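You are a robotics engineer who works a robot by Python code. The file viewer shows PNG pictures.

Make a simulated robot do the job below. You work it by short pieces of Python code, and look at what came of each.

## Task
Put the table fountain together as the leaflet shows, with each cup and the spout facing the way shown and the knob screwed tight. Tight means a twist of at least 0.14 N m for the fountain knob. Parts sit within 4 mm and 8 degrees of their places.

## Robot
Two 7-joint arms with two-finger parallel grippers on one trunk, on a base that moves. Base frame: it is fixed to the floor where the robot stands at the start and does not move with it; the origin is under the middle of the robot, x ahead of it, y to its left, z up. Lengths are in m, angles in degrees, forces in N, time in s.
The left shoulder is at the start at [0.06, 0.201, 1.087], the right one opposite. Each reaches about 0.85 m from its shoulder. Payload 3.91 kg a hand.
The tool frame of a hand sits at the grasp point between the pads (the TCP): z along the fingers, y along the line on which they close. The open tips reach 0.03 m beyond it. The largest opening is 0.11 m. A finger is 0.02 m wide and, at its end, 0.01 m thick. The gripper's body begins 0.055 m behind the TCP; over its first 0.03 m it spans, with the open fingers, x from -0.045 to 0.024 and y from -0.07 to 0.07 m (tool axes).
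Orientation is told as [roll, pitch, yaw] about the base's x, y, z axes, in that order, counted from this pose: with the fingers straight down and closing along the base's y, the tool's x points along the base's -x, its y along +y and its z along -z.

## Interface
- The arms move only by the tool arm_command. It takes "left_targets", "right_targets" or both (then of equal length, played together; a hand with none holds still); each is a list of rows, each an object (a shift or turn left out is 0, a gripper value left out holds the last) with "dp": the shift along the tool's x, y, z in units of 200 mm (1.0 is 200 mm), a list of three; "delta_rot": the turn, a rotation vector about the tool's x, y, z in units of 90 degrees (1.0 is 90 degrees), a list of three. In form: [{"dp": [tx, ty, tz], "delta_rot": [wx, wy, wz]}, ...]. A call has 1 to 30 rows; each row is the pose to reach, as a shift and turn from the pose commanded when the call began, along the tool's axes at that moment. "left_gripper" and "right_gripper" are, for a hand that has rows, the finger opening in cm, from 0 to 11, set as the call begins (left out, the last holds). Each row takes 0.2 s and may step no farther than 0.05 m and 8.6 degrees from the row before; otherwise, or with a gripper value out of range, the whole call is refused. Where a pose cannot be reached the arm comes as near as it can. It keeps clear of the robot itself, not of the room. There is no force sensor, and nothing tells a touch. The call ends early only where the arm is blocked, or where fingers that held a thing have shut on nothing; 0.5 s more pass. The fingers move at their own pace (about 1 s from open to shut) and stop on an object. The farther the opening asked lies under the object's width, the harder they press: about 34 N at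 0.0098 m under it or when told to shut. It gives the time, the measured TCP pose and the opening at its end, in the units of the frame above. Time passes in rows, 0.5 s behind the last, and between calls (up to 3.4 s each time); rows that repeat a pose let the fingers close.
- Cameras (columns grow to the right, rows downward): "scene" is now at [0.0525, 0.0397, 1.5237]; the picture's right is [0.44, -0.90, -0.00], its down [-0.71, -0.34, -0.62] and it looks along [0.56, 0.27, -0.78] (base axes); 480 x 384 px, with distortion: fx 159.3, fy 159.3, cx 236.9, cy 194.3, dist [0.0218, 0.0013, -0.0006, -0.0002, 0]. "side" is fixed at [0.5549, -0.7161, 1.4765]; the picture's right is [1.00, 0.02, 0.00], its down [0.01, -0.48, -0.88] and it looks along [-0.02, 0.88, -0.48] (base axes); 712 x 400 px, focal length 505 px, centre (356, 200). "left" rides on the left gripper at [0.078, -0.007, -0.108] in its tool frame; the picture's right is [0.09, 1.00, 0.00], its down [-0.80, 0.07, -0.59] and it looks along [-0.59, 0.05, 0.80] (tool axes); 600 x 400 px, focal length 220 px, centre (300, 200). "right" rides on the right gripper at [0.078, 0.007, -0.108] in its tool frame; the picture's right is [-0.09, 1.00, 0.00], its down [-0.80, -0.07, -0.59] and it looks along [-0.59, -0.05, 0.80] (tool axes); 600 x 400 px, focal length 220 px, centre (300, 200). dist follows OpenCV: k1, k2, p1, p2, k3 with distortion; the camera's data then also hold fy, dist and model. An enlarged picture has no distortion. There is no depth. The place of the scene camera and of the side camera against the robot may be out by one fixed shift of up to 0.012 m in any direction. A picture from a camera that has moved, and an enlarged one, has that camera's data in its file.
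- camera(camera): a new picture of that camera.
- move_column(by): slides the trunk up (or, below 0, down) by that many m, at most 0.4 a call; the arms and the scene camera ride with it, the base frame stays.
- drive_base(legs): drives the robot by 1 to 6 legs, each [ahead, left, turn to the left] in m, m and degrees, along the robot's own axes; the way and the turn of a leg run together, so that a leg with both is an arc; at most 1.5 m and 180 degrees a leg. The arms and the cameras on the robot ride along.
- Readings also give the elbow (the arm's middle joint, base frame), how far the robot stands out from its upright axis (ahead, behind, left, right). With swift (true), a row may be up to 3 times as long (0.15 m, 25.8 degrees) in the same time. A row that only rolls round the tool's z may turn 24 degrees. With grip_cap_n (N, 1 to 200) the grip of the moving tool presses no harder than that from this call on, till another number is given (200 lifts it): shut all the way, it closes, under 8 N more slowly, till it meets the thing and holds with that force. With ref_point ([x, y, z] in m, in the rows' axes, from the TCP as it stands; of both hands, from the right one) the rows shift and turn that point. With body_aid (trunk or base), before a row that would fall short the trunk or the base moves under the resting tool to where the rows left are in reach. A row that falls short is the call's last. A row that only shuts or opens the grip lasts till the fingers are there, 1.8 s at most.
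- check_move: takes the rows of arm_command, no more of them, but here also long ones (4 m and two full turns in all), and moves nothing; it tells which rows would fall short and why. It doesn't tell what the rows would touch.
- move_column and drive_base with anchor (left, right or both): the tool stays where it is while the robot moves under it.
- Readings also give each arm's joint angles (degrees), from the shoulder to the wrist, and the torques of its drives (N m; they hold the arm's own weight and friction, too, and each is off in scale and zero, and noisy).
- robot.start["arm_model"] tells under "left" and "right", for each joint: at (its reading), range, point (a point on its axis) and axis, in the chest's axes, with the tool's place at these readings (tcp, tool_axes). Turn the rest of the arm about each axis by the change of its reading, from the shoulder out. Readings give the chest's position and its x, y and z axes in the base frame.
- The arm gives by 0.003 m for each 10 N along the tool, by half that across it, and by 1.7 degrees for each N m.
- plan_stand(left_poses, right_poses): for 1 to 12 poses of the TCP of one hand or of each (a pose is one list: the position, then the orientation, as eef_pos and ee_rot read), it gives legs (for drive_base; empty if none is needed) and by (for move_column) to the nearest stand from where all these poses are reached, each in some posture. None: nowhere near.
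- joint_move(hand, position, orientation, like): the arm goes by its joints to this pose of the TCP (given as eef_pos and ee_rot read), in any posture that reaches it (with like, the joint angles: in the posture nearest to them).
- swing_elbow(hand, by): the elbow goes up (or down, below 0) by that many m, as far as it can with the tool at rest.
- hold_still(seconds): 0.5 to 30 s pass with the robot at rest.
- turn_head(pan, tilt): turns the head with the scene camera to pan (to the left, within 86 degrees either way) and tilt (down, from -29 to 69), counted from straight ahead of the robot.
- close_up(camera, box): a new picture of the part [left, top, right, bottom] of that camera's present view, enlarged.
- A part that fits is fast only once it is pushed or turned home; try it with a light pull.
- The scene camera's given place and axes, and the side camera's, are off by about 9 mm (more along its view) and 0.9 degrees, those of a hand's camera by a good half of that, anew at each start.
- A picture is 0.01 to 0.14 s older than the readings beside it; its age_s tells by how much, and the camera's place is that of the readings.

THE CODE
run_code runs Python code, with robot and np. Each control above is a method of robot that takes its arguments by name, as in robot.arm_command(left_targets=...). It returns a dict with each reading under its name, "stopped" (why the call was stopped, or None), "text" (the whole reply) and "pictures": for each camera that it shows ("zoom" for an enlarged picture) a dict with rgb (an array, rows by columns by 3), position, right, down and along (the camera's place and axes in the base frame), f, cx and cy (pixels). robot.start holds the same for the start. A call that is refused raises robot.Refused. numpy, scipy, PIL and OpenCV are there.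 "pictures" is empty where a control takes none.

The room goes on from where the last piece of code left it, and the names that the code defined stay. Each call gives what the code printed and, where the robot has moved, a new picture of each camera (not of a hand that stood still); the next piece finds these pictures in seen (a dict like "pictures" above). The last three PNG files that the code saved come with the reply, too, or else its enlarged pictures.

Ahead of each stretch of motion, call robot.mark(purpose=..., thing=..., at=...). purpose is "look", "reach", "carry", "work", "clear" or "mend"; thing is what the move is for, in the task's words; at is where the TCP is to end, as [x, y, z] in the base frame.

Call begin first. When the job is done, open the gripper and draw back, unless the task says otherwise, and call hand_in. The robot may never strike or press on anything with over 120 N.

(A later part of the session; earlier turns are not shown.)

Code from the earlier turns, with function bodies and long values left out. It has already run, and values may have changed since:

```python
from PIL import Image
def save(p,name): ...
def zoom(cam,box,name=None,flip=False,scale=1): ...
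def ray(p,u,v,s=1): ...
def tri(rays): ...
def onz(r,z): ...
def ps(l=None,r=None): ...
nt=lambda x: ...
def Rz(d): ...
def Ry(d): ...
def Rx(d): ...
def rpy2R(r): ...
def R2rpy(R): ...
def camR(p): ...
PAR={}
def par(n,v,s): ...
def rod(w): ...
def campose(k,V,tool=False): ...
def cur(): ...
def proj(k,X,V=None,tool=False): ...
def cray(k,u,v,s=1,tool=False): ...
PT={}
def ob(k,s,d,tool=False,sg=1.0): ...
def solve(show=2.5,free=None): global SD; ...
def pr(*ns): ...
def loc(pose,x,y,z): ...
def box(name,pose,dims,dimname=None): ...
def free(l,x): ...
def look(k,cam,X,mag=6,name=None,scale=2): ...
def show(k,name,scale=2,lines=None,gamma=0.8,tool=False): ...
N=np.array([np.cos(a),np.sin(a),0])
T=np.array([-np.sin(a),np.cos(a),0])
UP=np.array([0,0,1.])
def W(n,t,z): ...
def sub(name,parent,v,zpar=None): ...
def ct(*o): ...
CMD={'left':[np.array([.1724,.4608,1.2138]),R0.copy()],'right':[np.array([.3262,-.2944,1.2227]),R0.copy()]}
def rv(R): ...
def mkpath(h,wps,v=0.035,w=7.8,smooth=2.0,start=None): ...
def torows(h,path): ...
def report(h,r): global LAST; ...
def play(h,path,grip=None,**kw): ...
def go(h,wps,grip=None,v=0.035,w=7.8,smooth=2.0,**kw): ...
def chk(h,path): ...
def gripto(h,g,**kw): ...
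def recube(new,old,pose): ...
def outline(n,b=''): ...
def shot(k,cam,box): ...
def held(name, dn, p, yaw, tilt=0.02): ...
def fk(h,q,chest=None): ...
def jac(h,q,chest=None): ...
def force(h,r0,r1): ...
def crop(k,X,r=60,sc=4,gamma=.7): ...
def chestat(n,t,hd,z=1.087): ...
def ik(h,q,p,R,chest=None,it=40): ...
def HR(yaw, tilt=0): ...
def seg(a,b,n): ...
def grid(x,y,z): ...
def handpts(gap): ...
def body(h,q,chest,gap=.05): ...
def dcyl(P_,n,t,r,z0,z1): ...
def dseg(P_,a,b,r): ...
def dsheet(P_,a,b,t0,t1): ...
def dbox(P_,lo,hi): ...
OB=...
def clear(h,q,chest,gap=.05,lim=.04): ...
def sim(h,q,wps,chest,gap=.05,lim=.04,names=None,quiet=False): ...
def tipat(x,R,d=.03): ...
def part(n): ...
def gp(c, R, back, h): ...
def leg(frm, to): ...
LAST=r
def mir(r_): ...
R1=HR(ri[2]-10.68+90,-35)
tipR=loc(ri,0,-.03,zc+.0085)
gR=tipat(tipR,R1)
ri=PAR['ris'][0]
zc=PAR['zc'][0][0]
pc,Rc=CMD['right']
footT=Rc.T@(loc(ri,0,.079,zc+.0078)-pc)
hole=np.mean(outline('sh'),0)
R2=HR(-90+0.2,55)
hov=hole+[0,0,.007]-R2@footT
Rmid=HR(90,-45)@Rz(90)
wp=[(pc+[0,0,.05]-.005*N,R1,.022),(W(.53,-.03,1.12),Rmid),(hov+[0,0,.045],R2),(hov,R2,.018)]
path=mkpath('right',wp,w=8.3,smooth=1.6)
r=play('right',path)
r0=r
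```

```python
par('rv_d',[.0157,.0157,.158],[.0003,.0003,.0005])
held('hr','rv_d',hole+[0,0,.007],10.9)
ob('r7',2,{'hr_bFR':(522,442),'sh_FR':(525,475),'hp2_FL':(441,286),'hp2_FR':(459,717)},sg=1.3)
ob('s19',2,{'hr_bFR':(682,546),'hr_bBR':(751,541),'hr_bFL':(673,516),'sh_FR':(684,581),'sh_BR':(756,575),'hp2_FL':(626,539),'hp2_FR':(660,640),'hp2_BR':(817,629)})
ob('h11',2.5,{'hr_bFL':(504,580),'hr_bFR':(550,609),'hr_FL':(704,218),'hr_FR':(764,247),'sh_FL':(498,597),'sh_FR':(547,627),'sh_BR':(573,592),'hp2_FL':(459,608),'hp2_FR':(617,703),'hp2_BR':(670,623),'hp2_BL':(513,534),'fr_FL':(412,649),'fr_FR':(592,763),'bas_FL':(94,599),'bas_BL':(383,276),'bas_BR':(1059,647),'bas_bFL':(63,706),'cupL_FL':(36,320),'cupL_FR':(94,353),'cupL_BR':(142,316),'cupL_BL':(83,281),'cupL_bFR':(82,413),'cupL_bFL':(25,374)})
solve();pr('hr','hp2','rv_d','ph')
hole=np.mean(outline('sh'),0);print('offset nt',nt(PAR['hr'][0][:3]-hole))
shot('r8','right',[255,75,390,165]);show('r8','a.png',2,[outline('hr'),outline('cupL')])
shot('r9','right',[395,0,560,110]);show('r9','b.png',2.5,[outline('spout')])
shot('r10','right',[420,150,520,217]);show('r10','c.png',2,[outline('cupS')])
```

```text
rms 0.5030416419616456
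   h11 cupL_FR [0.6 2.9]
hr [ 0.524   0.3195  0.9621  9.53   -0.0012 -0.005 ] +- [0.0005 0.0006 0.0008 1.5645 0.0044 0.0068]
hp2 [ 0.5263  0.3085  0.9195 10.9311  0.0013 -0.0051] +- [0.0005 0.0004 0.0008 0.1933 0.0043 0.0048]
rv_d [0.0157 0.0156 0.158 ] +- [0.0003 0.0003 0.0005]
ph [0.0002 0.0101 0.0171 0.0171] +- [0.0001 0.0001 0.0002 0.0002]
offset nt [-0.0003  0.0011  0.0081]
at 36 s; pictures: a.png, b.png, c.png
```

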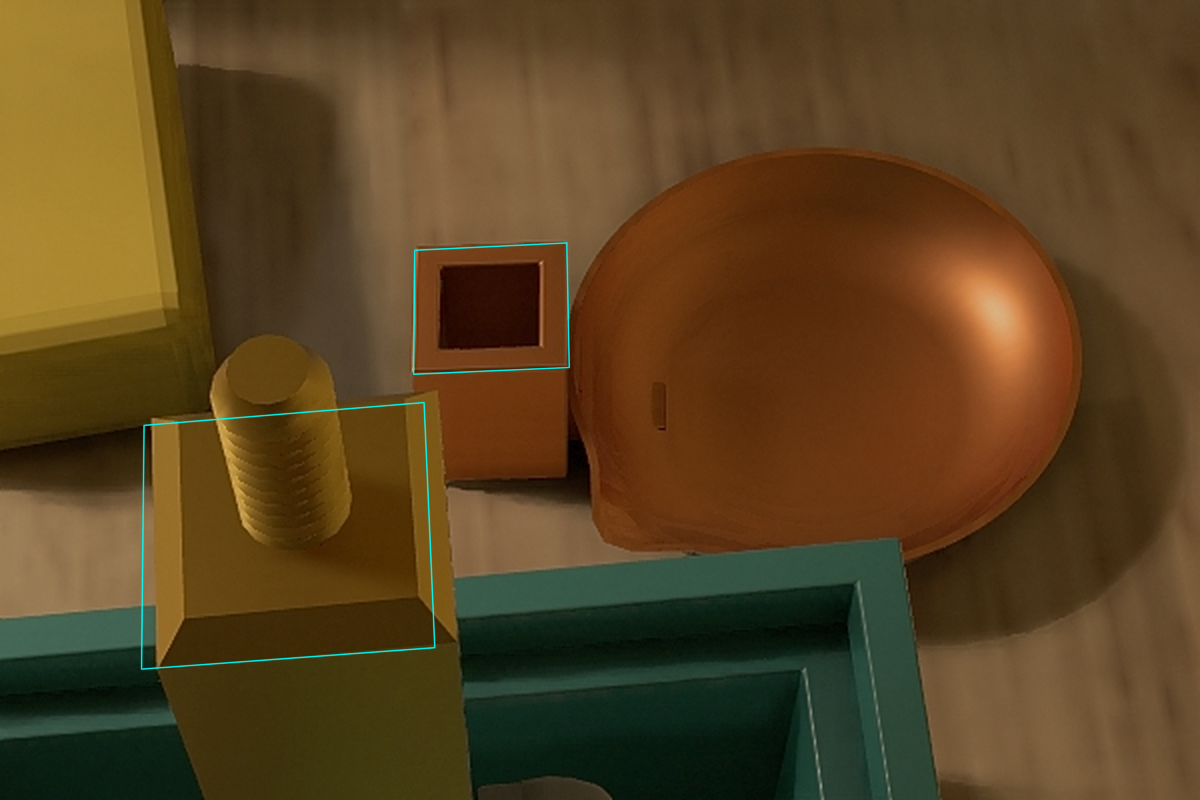

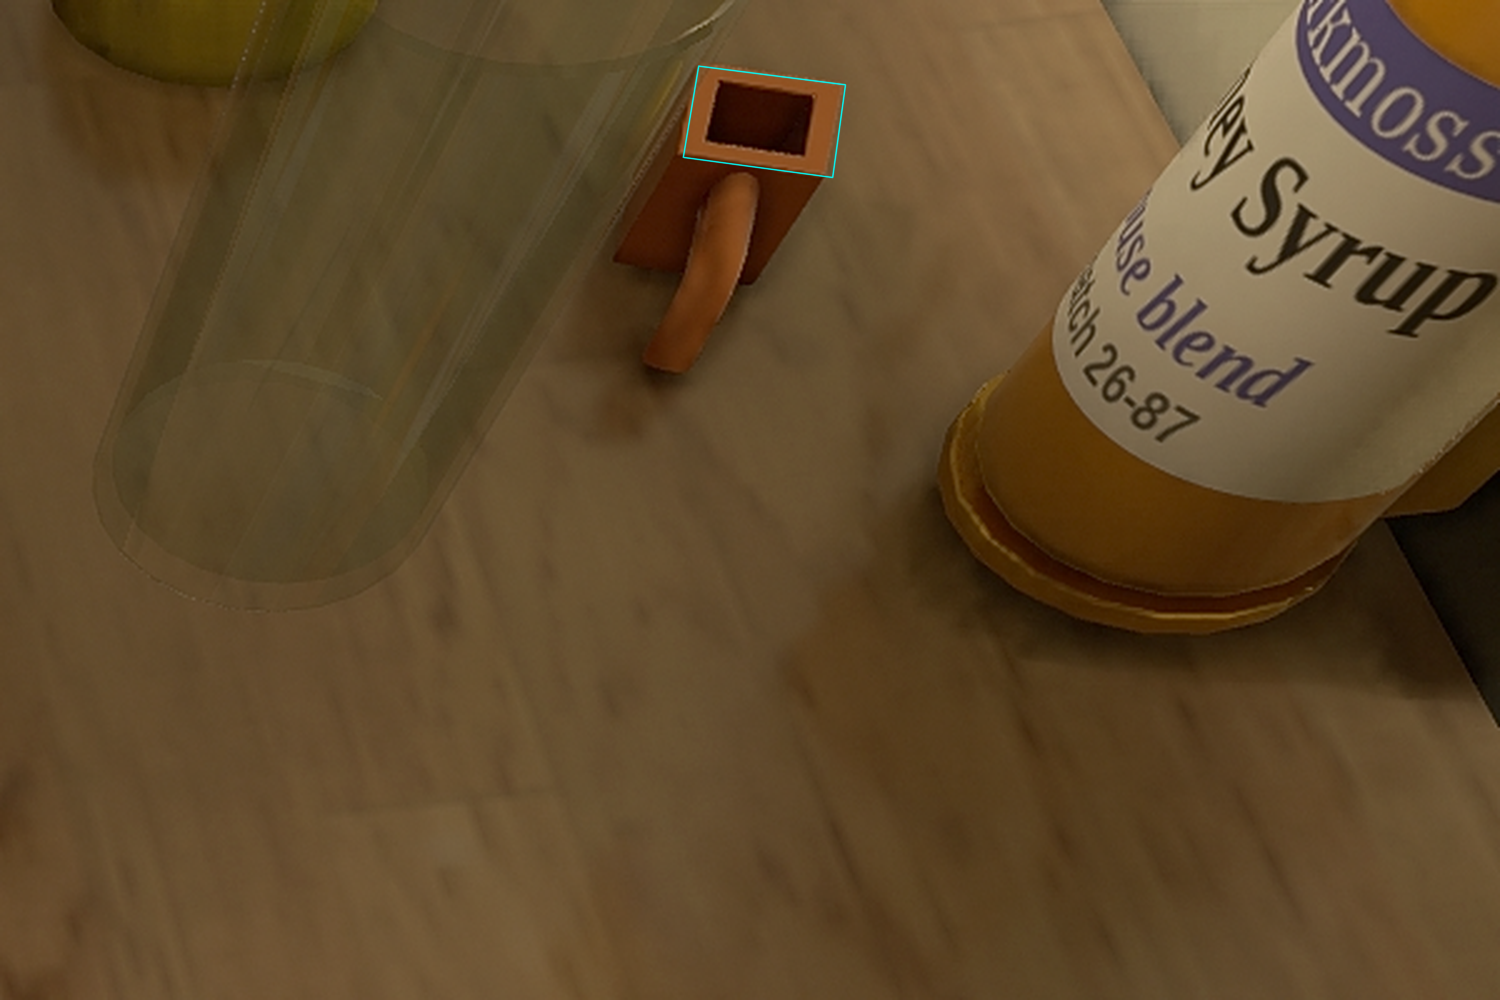

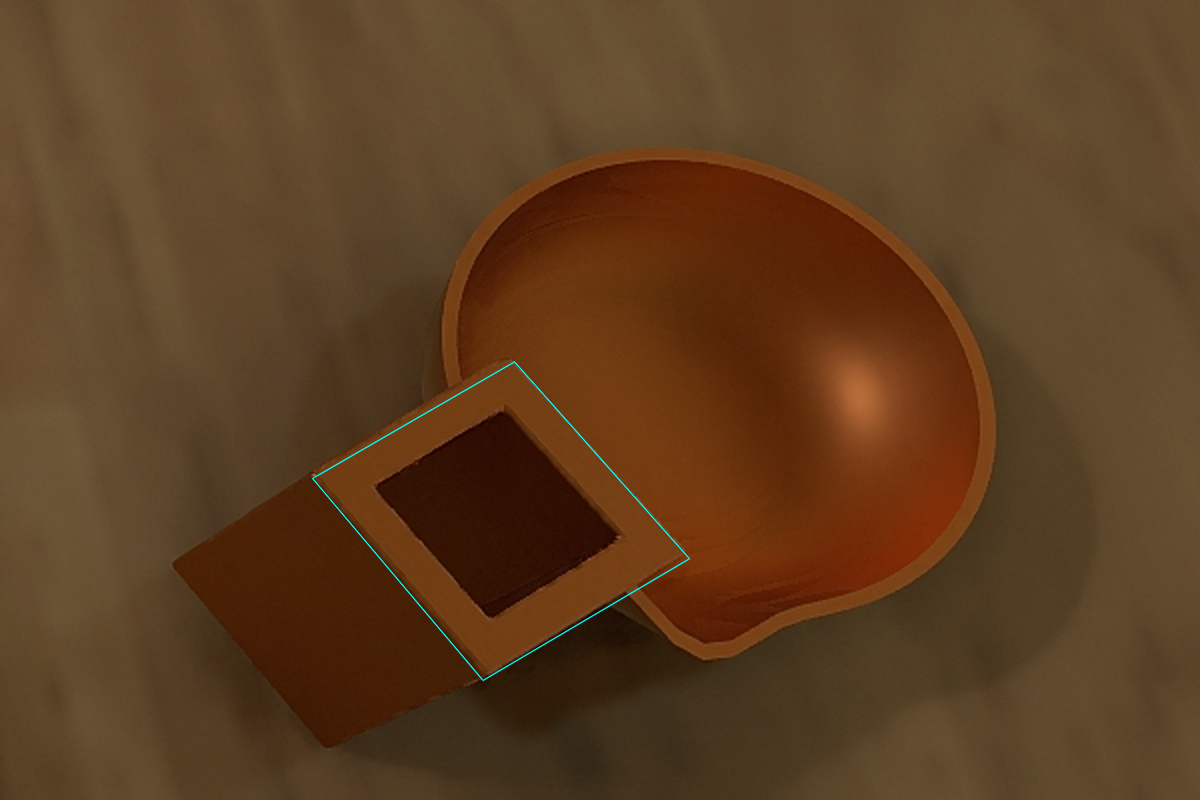

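```python
ob('r8',2,{'hr_FL':(151,418),'hr_BL':(438,391),'hr_BR':(459,643),'hr_FR':(159,666),'bas_BL':(901,539),'cupL_FL':(415,247),'cupL_BL':(566,240),'cupL_BR':(568,366),'cupL_FR':(413,373),'cupL_bBR':(567,477)},sg=1.3)
ob('r9',2.5,{'spout_FL':(695,65),'spout_BL':(843,82),'spout_BR':(830,176),'spout_FR':(680,154),'spout_bFR':(613,262),'spout_bBR':(755,284)},sg=1.3)
ob('r10',2,{'cupS_FL':(311,472),'cupS_BL':(507,356),'cupS_BR':(687,555),'cupS_FR':(484,675),'cupS_bFL':(171,565),'cupS_bFR':(328,750)},sg=1.5)
solve();pr('hr','rv_d','cupL','cupL_d','cupS','cupS_d','spout','spout_d')
hole=np.mean(outline('sh'),0);v=PAR['hr'][0];off=v[:3]-hole;print('offset nt',nt(off))
assert np.abs(off[:2]).max()<.002 and np.abs(v[4:]).max()<.012 and abs(v[3]-10.9)<1.5
pc,Rc=CMD['right'];foot=pc+Rc@footT
Rn=rod([-v[4],-v[5],0])@Rz((10.9-v[3])*.7)@Rc
pin=foot-off-Rn@footT   # foot at the socket's mouth
r=go('right',[(pin+[0,0,.004],Rn,.003),(pin-[0,0,.012],Rn,.004)],smooth=1);force('right',r0,r)
look('r11','right',hole,5,'a.png')
look('s20','side',hole+[0,0,.04],5,'b.png')
look('h12','scene',hole+[0,0,.06],5.5,'c.png',2.5)
```

```text
rms 0.5062640808129995
   h11 cupL_FR [0.7 2.9]
hr [ 0.524   0.3197  0.9621 10.7846 -0.0008 -0.0001] +- [0.0005 0.0005 0.0008 0.4098 0.0026 0.002 ]
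rv_d [0.0159 0.0158 0.158 ] +- [0.0001 0.0002 0.0004]
cupL [0.5084 0.4871 6.8035] +- [0.0005 0.0005 0.5117]
cupL_d [0.0257 0.0256 0.0289] +- [0.0003 0.0003 0.0004]
cupS [ 0.7099  0.3749 36.7732] +- [0.0006 0.0005 0.4015]
cupS_d [0.0256 0.0256 0.029 ] +- [0.0003 0.0002 0.0003]
spout [  0.7707   0.7129 -11.6214] +- [0.0008 0.0011 0.7622]
spout_d [0.0258 0.0253 0.0195] +- [0.0004 0.0007 0.0004]
offset nt [-0.0004  0.0014  0.0081]
right t 37.4 stop None pos [0.5306, 0.2934, 1.0683] err mm [0.6 0.2 0.4] rot err [ 0.05  0.02 -0.06] gap 0.0152
   q [-2.7, 27.3, -3.3, 101.3, 49.4, 48.6, 69.6] tq [-3.14, -17.72, 2.68, -4.4, 0.87, 0.34, 0.04] elbow nt [ 0.358 -0.104  1.372] chest z 1.0857
   force by hand (n,t,z) [-0.   0.6 -0.2]
at 37 s; pictures: scene, right, side, a.png, b.png, c.png
```

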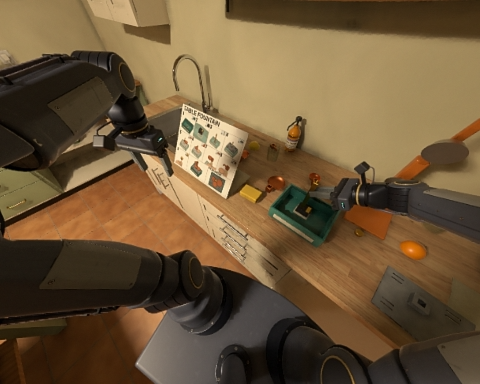

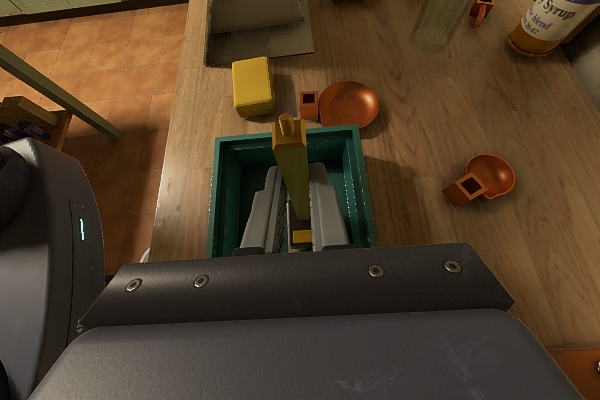

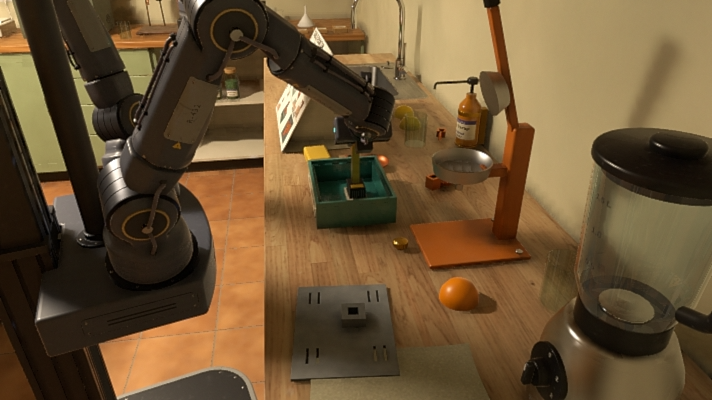

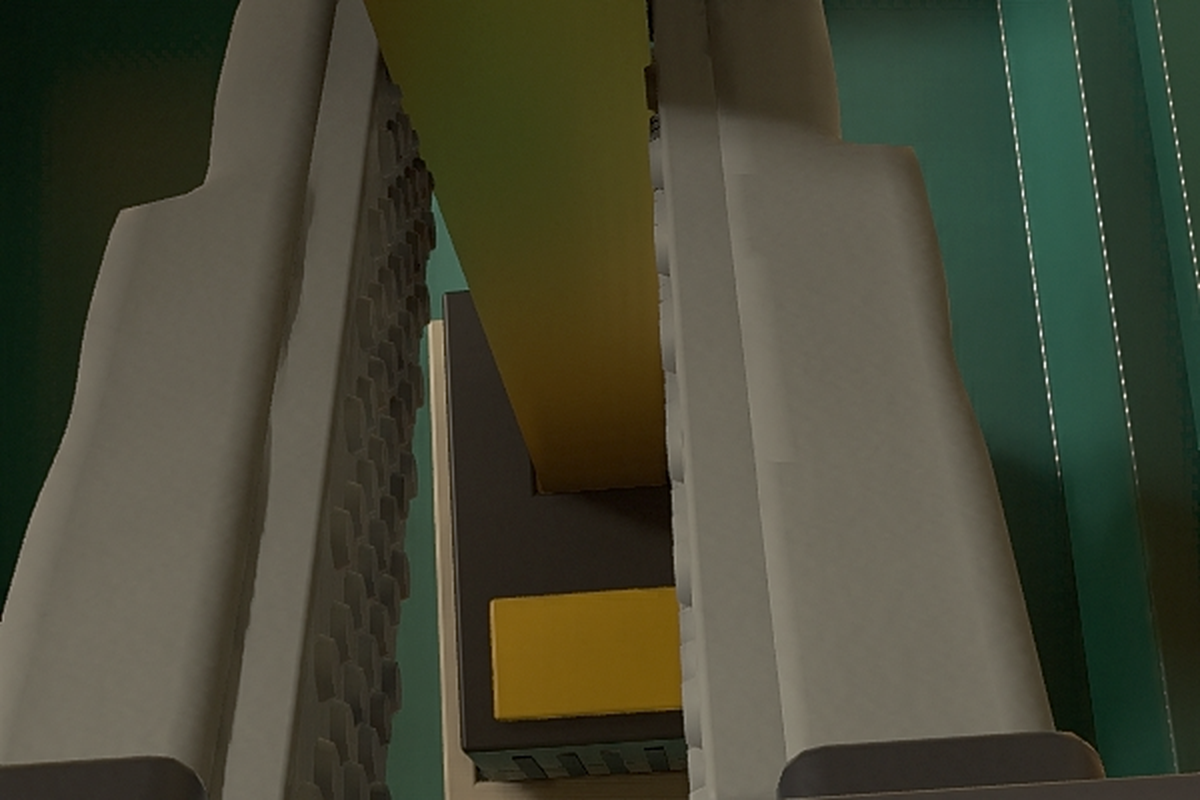

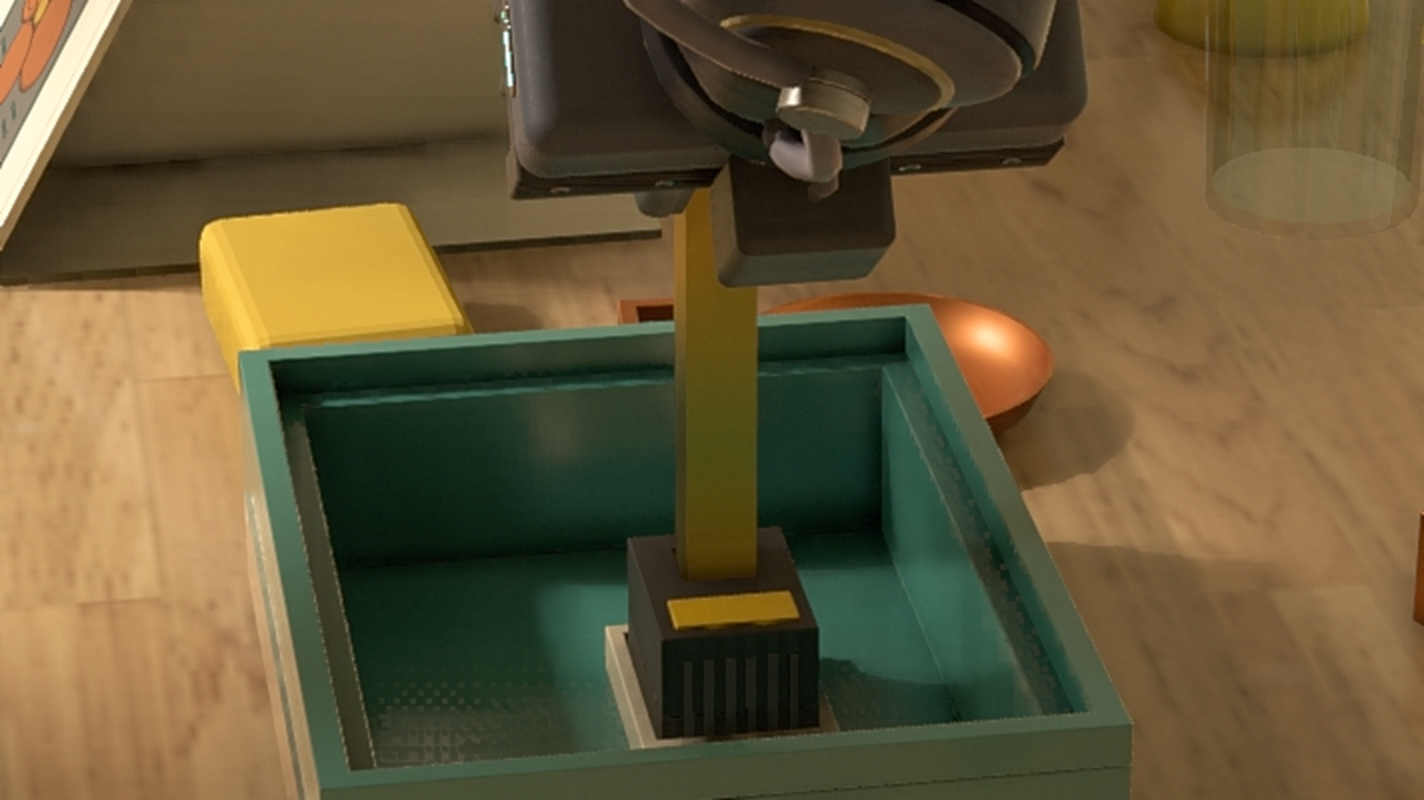

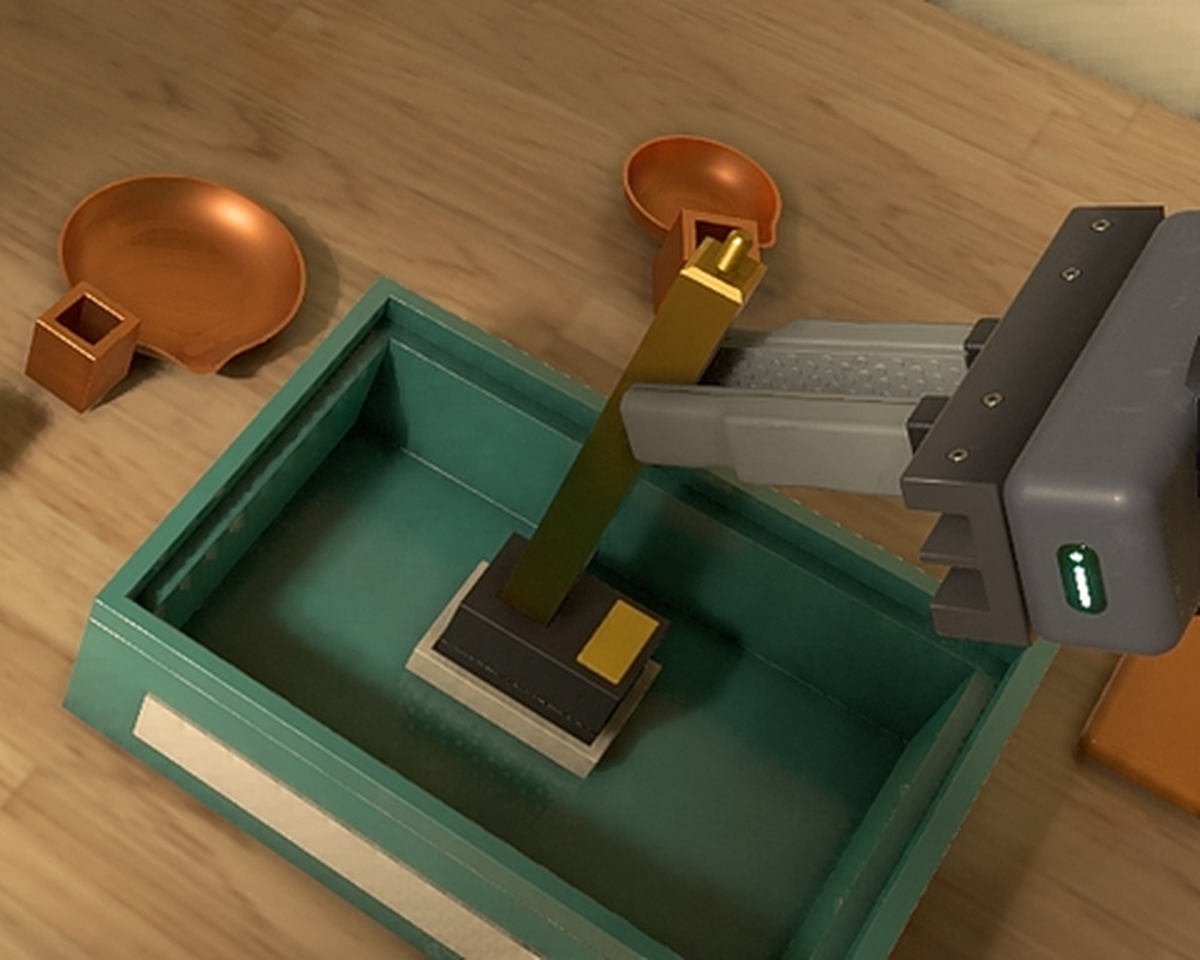

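```python
pin=pin-.0005*N
robot.mark(purpose='work',thing='riser',at=(pin-[0,0,.021]).tolist())
r=go('right',[(pin-[0,0,.020],None,.004),(pin-[0,0,.0255]+.0012*T,None,.003)],smooth=1);force('right',r0,r)
print('depth',pin[2]-r['right_eef_pos'][2])
look('s21','side',hole+[0,0,.04],5,'b.png')
look('h13','scene',hole+[0,0,.06],5.5,'c.png',2.5)
print('seam',[tri([cray('l10',u,v,2),(PT[c](cur()),UP)])[0][2]-PT[c](cur())[2] for c,u,v in[('hp_FR',384,301),('hp_FL',848,338)]])
```

```text
right t 38.6 stop None pos [0.5284, 0.2936, 1.0612] err mm [-0.8 -0.7  6.8] rot err [ 0.37 -0.04 -0.13] gap 0.0152
   q [-1.9, 28.1, -2.9, 101.8, 50.3, 48.1, 67.7] tq [-1.65, -6.73, 0.24, -0.78, -0.86, -0.59, -0.12] elbow nt [ 0.358 -0.102  1.367] chest z 1.0854
   force by hand (n,t,z) [  1.    6.3 -19.8]
depth 0.018726476931198777
seam [np.float64(-0.02027075310200166), np.float64(-0.01993733758768379)]
at 39 s; pictures: scene, right, side, b.png, c.png
```

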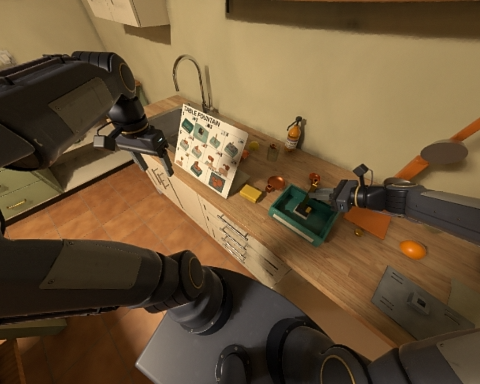

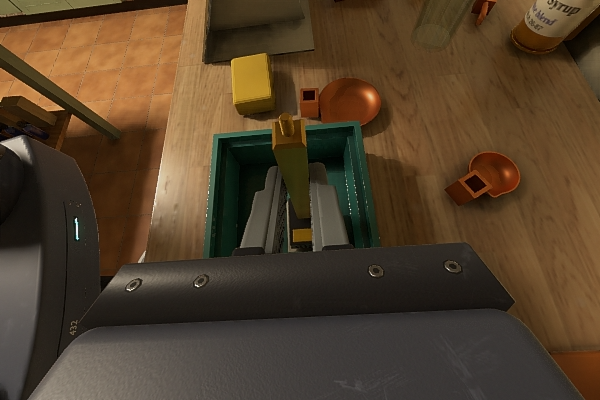

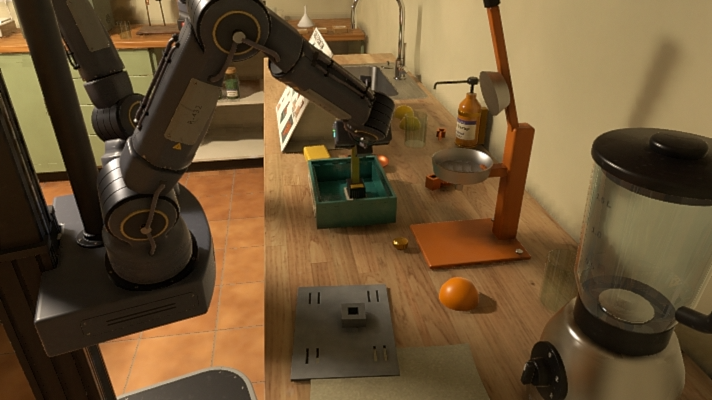

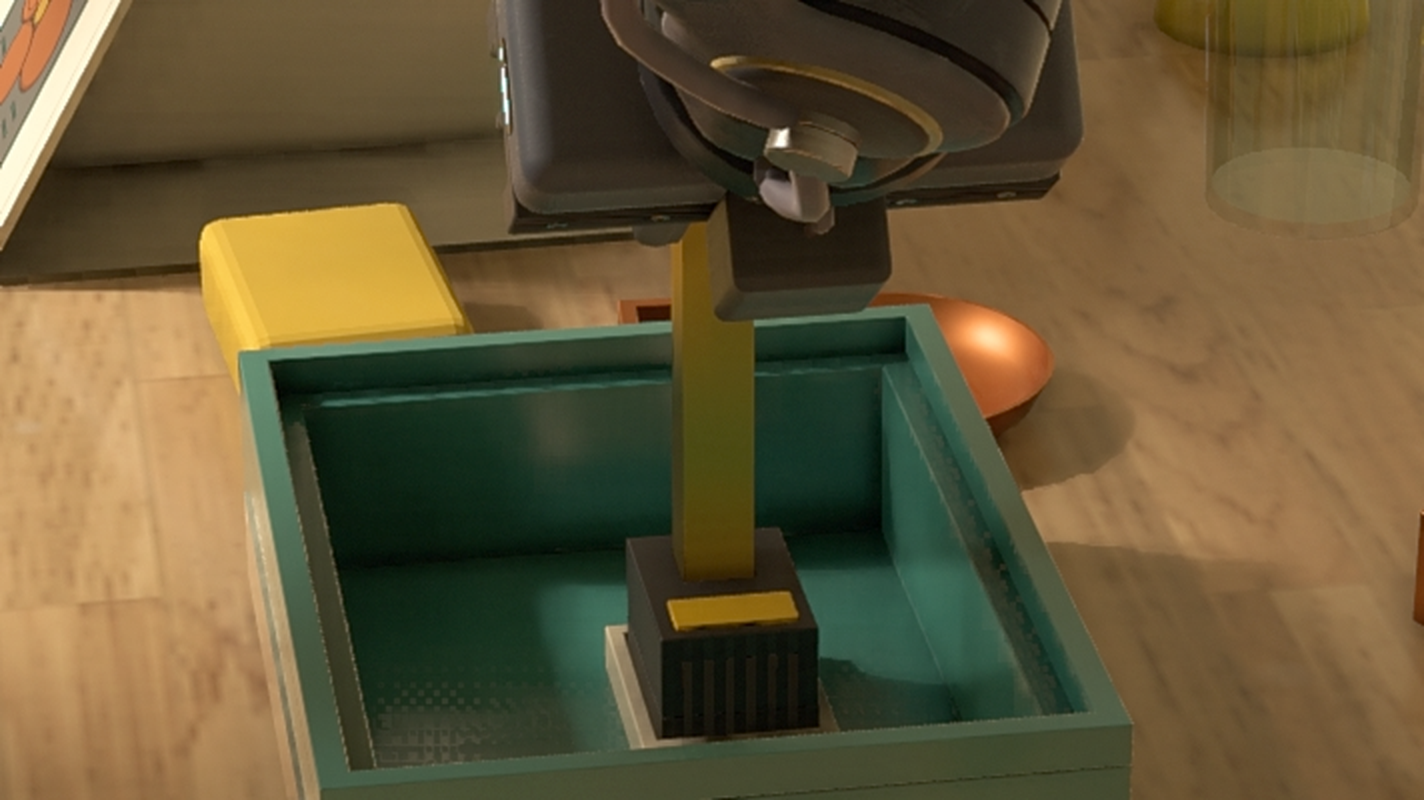

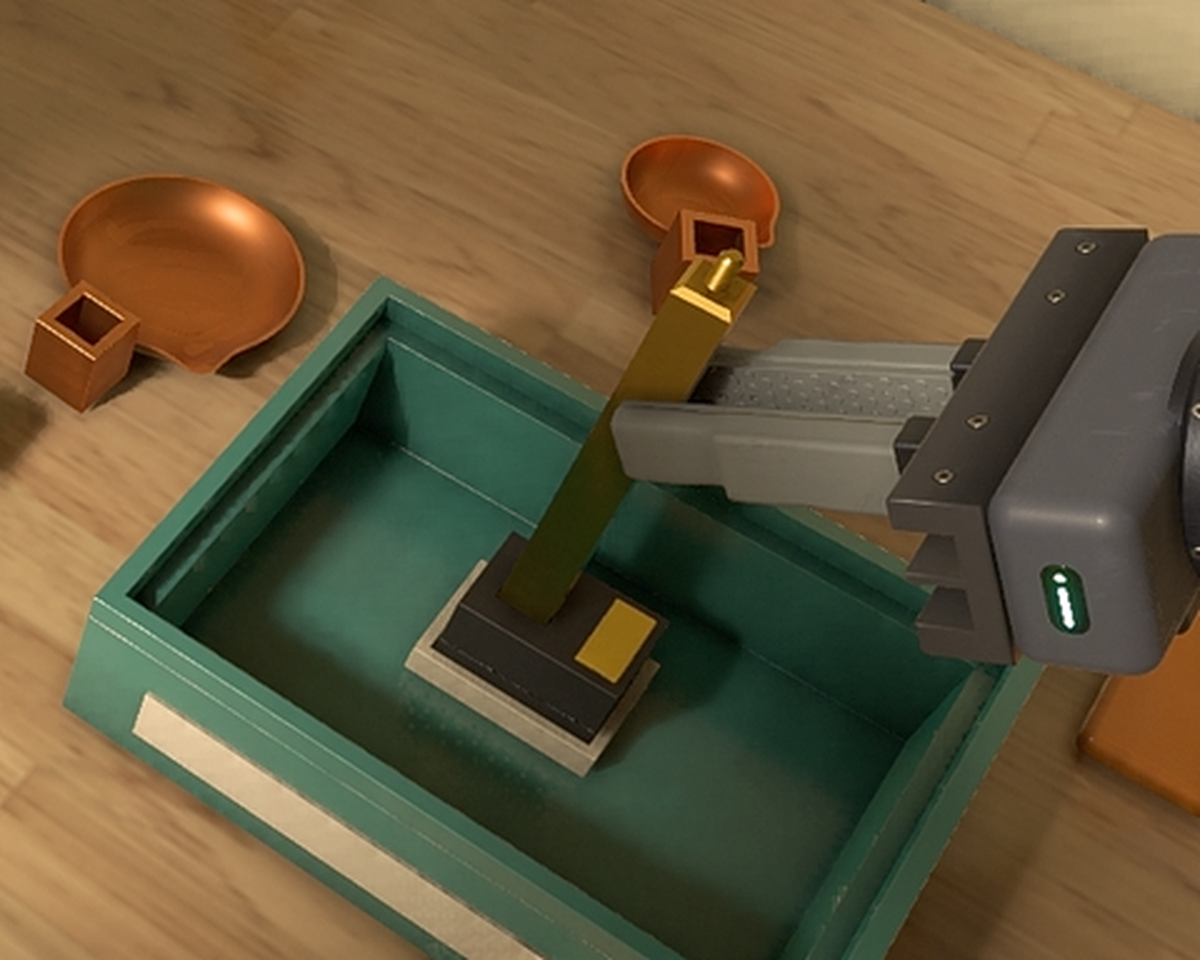

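```python
r=go('right',[(pin-[0,0,.0158],None)],v=.006,smooth=0.01);force('right',r0,r)
look('s22','side',hole+[0,0,.04],5)
look('h14','scene',hole+[0,0,.06],5.5,'c.png',2.5)
Image.fromarray(np.hstack([crop(k,hole-[0,0,.01],75,4) for k in('s21','s22')])).save('a.png')
```

```text
right t 39.5 stop None pos [0.5292, 0.294, 1.0634] err mm [-0.3  0.9 -0.7] rot err [ 0.06 -0.04 -0.24] gap 0.0152
   q [-2.5, 27.6, -3.1, 101.7, 49.7, 48.2, 68.9] tq [-3.26, -18.5, 2.42, -4.47, 0.76, 0.38, 0.06] elbow nt [ 0.356 -0.101  1.37 ] chest z 1.087
   force by hand (n,t,z) [-0.4 -0.8  0.6]
at 39 s; pictures: scene, side, c.png, a.png
```

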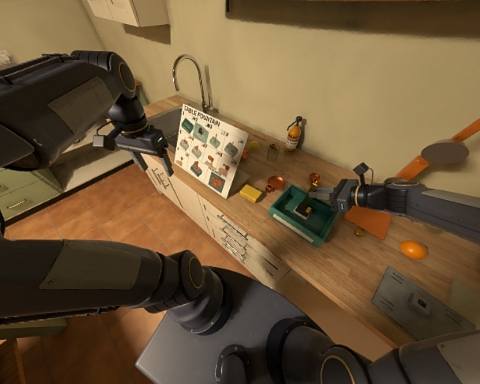

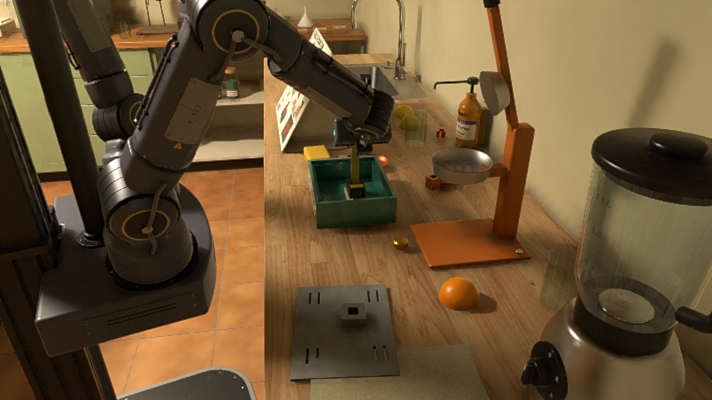

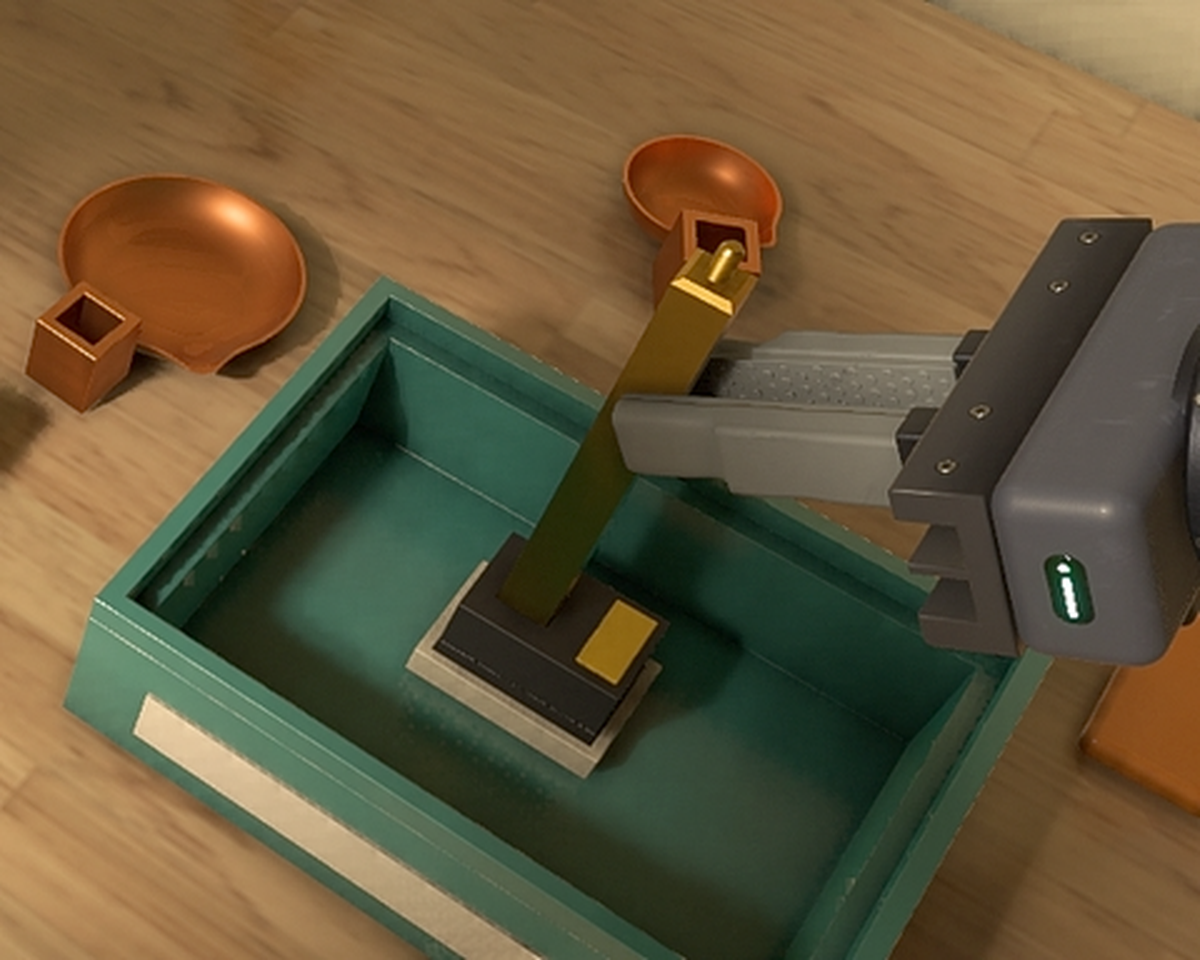

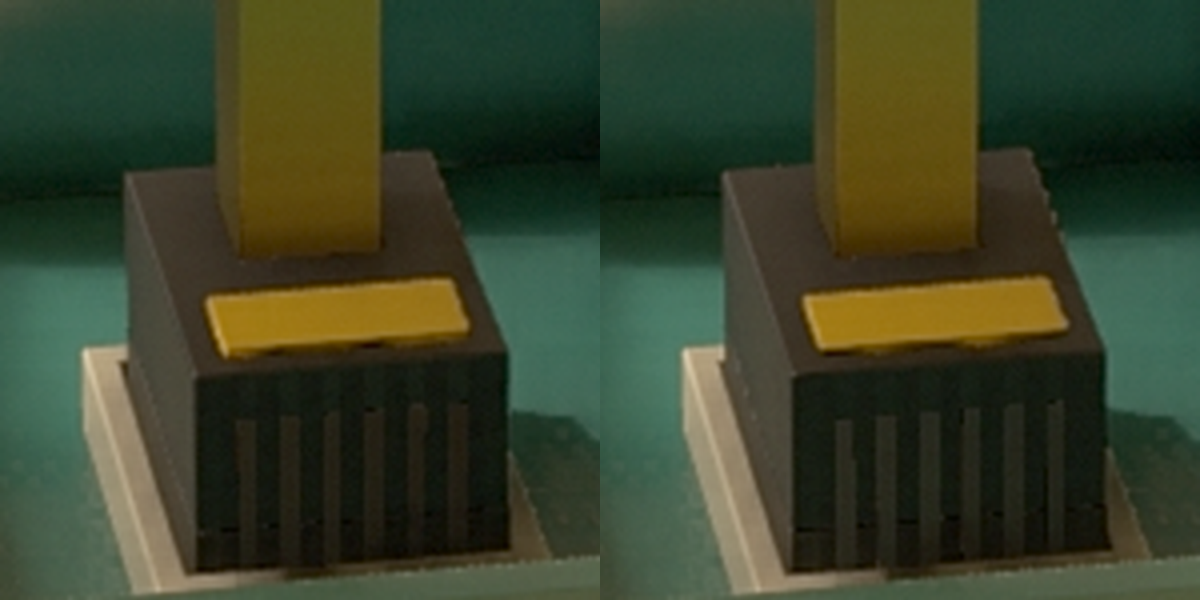

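```python
pin=pin+.0002*N
r=go('right',[(pin-[0,0,.020],None,.004),(pin-[0,0,.029]+.0015*T,None,.004)],smooth=1);force('right',r0,r)
print('depth',pin[2]-r['right_eef_pos'][2])
look('s23','side',hole+[0,0,.04],5)
look('h15','scene',hole+[0,0,.06],5.5,'c.png',2.5)
Image.fromarray(np.hstack([crop(k,hole+[0,0,.06],75,4) for k in('s21','s23')])).save('a.png')
V=cur();print('ledge seam',tri([cray('s17',237,658,2),(PT['bas_FR'](V),UP)])[0][2]-V['zc'],V['bas_d'])
print('rim inner',[nt(onz(cray('s17',u,v,2),PT['bas_FR'](V)[2])) for u,v in[(172,97),(930,44),(1157,515),(268,585)]])
```

```text
right t 40.7 stop None pos [0.5289, 0.2939, 1.0605] err mm [-0.5 -0.7  9.6] rot err [ 0.9  -0.16 -0.06] gap 0.0153
   q [-1.5, 28.2, -2.5, 102.0, 51.1, 47.9, 66.7] tq [-1.01, -4.37, -0.72, 1.0, -1.71, -0.9, -0.01] elbow nt [ 0.361 -0.103  1.368] chest z 1.0859
   force by hand (n,t,z) [  0.2   6.  -25.8]
depth 0.0194264769311987
ledge seam [0.0512] [0.169  0.2189 0.0611]
rim inner [array([0.4808, 0.3035, 0.972 ]), array([0.6357, 0.3043, 0.972 ]), array([0.6364, 0.0989, 0.972 ]), array([0.4806, 0.099 , 0.972 ])]
at 41 s; pictures: scene, right, side, c.png, a.png
```

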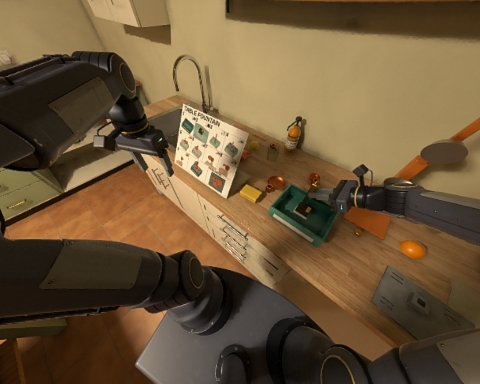

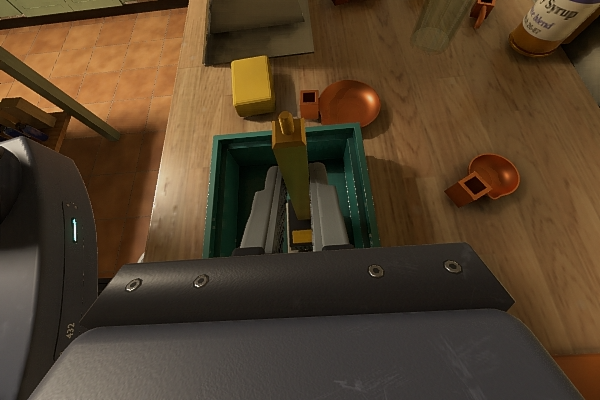

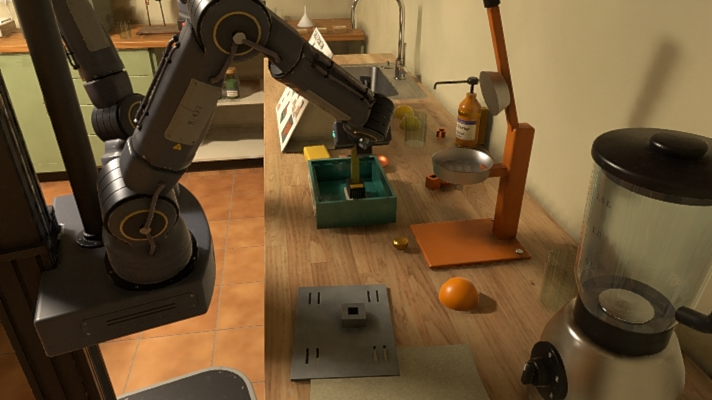

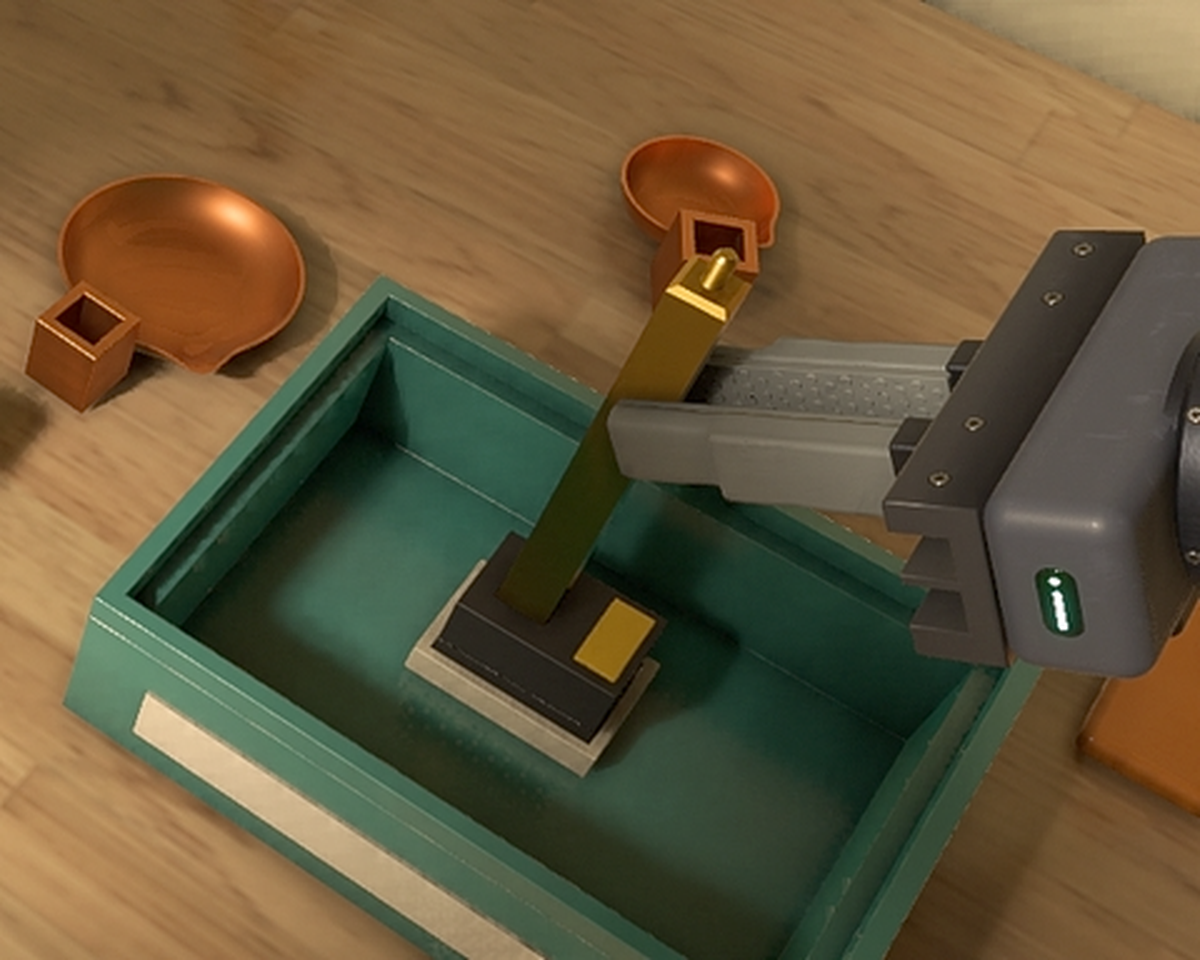

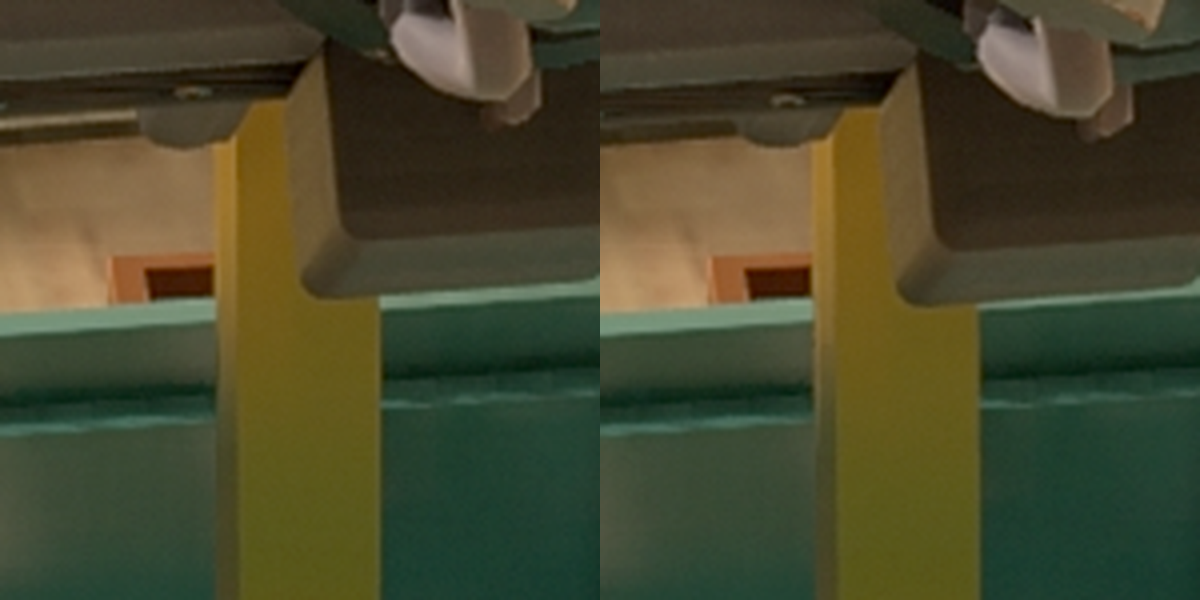

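```python
V=cur();zc=V['zc'][0]
bc=np.mean(outline('boss'),0);bc[2]=zc
R3=HR(V['cov'][2]-10.68-90,36);gC=gp(bc,R3,.001,.0142)
robot.mark(purpose='clear',thing='riser',at=(pin-.06*T+[0,0,.01]).tolist())
r=go('right',[(pin-[0,0,.0198],None)],v=.02,smooth=0.01)
p=CMD['right'][0].copy()
wp=[(p-.05*T+[0,0,.02],None,.02),(gC+[0,0,.1]+.03*T,R3),(gC+[0,0,.035],R3,.025)]
path=[tuple(CMD['right'])]*2+mkpath('right',wp);chk('right',path);sim('right',LAST['right_joint angles'],wp+[(gC,R3)],None,.06)
robot.mark(purpose='reach',thing='cover',at=gC.tolist())
r=play('right',path,6.0)
look('r12','right',bc+[0,0,.01],1.5);show('r12','a.png',2.5,[outline('boss'),outline('cov'),outline('bh')])
look('s24','side',hole+[0,0,.06],4,'b.png')
look('h16','scene',hole+[0,0,.06],5.5,'c.png',2.5)
```

```text
right t 41.4 stop None pos [0.529, 0.2943, 1.061] err mm [-0.7  1.1  0.9] rot err [ 0.47 -0.02 -0.13] gap 0.0152
   q [-1.9, 27.9, -2.8, 102.0, 50.4, 48.0, 67.7] tq [-3.14, -16.91, 1.9, -3.38, 0.4, 0.15, 0.03] elbow nt [ 0.358 -0.103  1.369] chest z 1.0855
20 every row is in reach
0 [  2  23  -5 102  47  55  68]  elb [ 0.34 -0.12  1.38] {}
1 [ 26  10 -26  99  24  76  51]  elb [ 0.27 -0.17  1.39] {}
2 [ 32  20 -28  98  28  72  39]  elb [ 0.32 -0.18  1.36] {}
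3 [ 35  24 -27  99  31  68  35]  elb [ 0.34 -0.19  1.35] {}
right t 47.2 stop None pos [0.5343, -0.117, 0.9859] err mm [-0.1 -1.2  1.5] rot err [0.09 0.17 0.2 ] gap 0.0602
   q [32.6, 19.7, -27.4, 98.4, 28.3, 72.2, 39.3] tq [-1.97, -16.63, 0.89, -3.25, 0.53, 0.35, -0.03] elbow nt [ 0.321 -0.186  1.364] chest z 1.0859
at 47 s; pictures: scene, right, side, a.png, b.png, c.png
```

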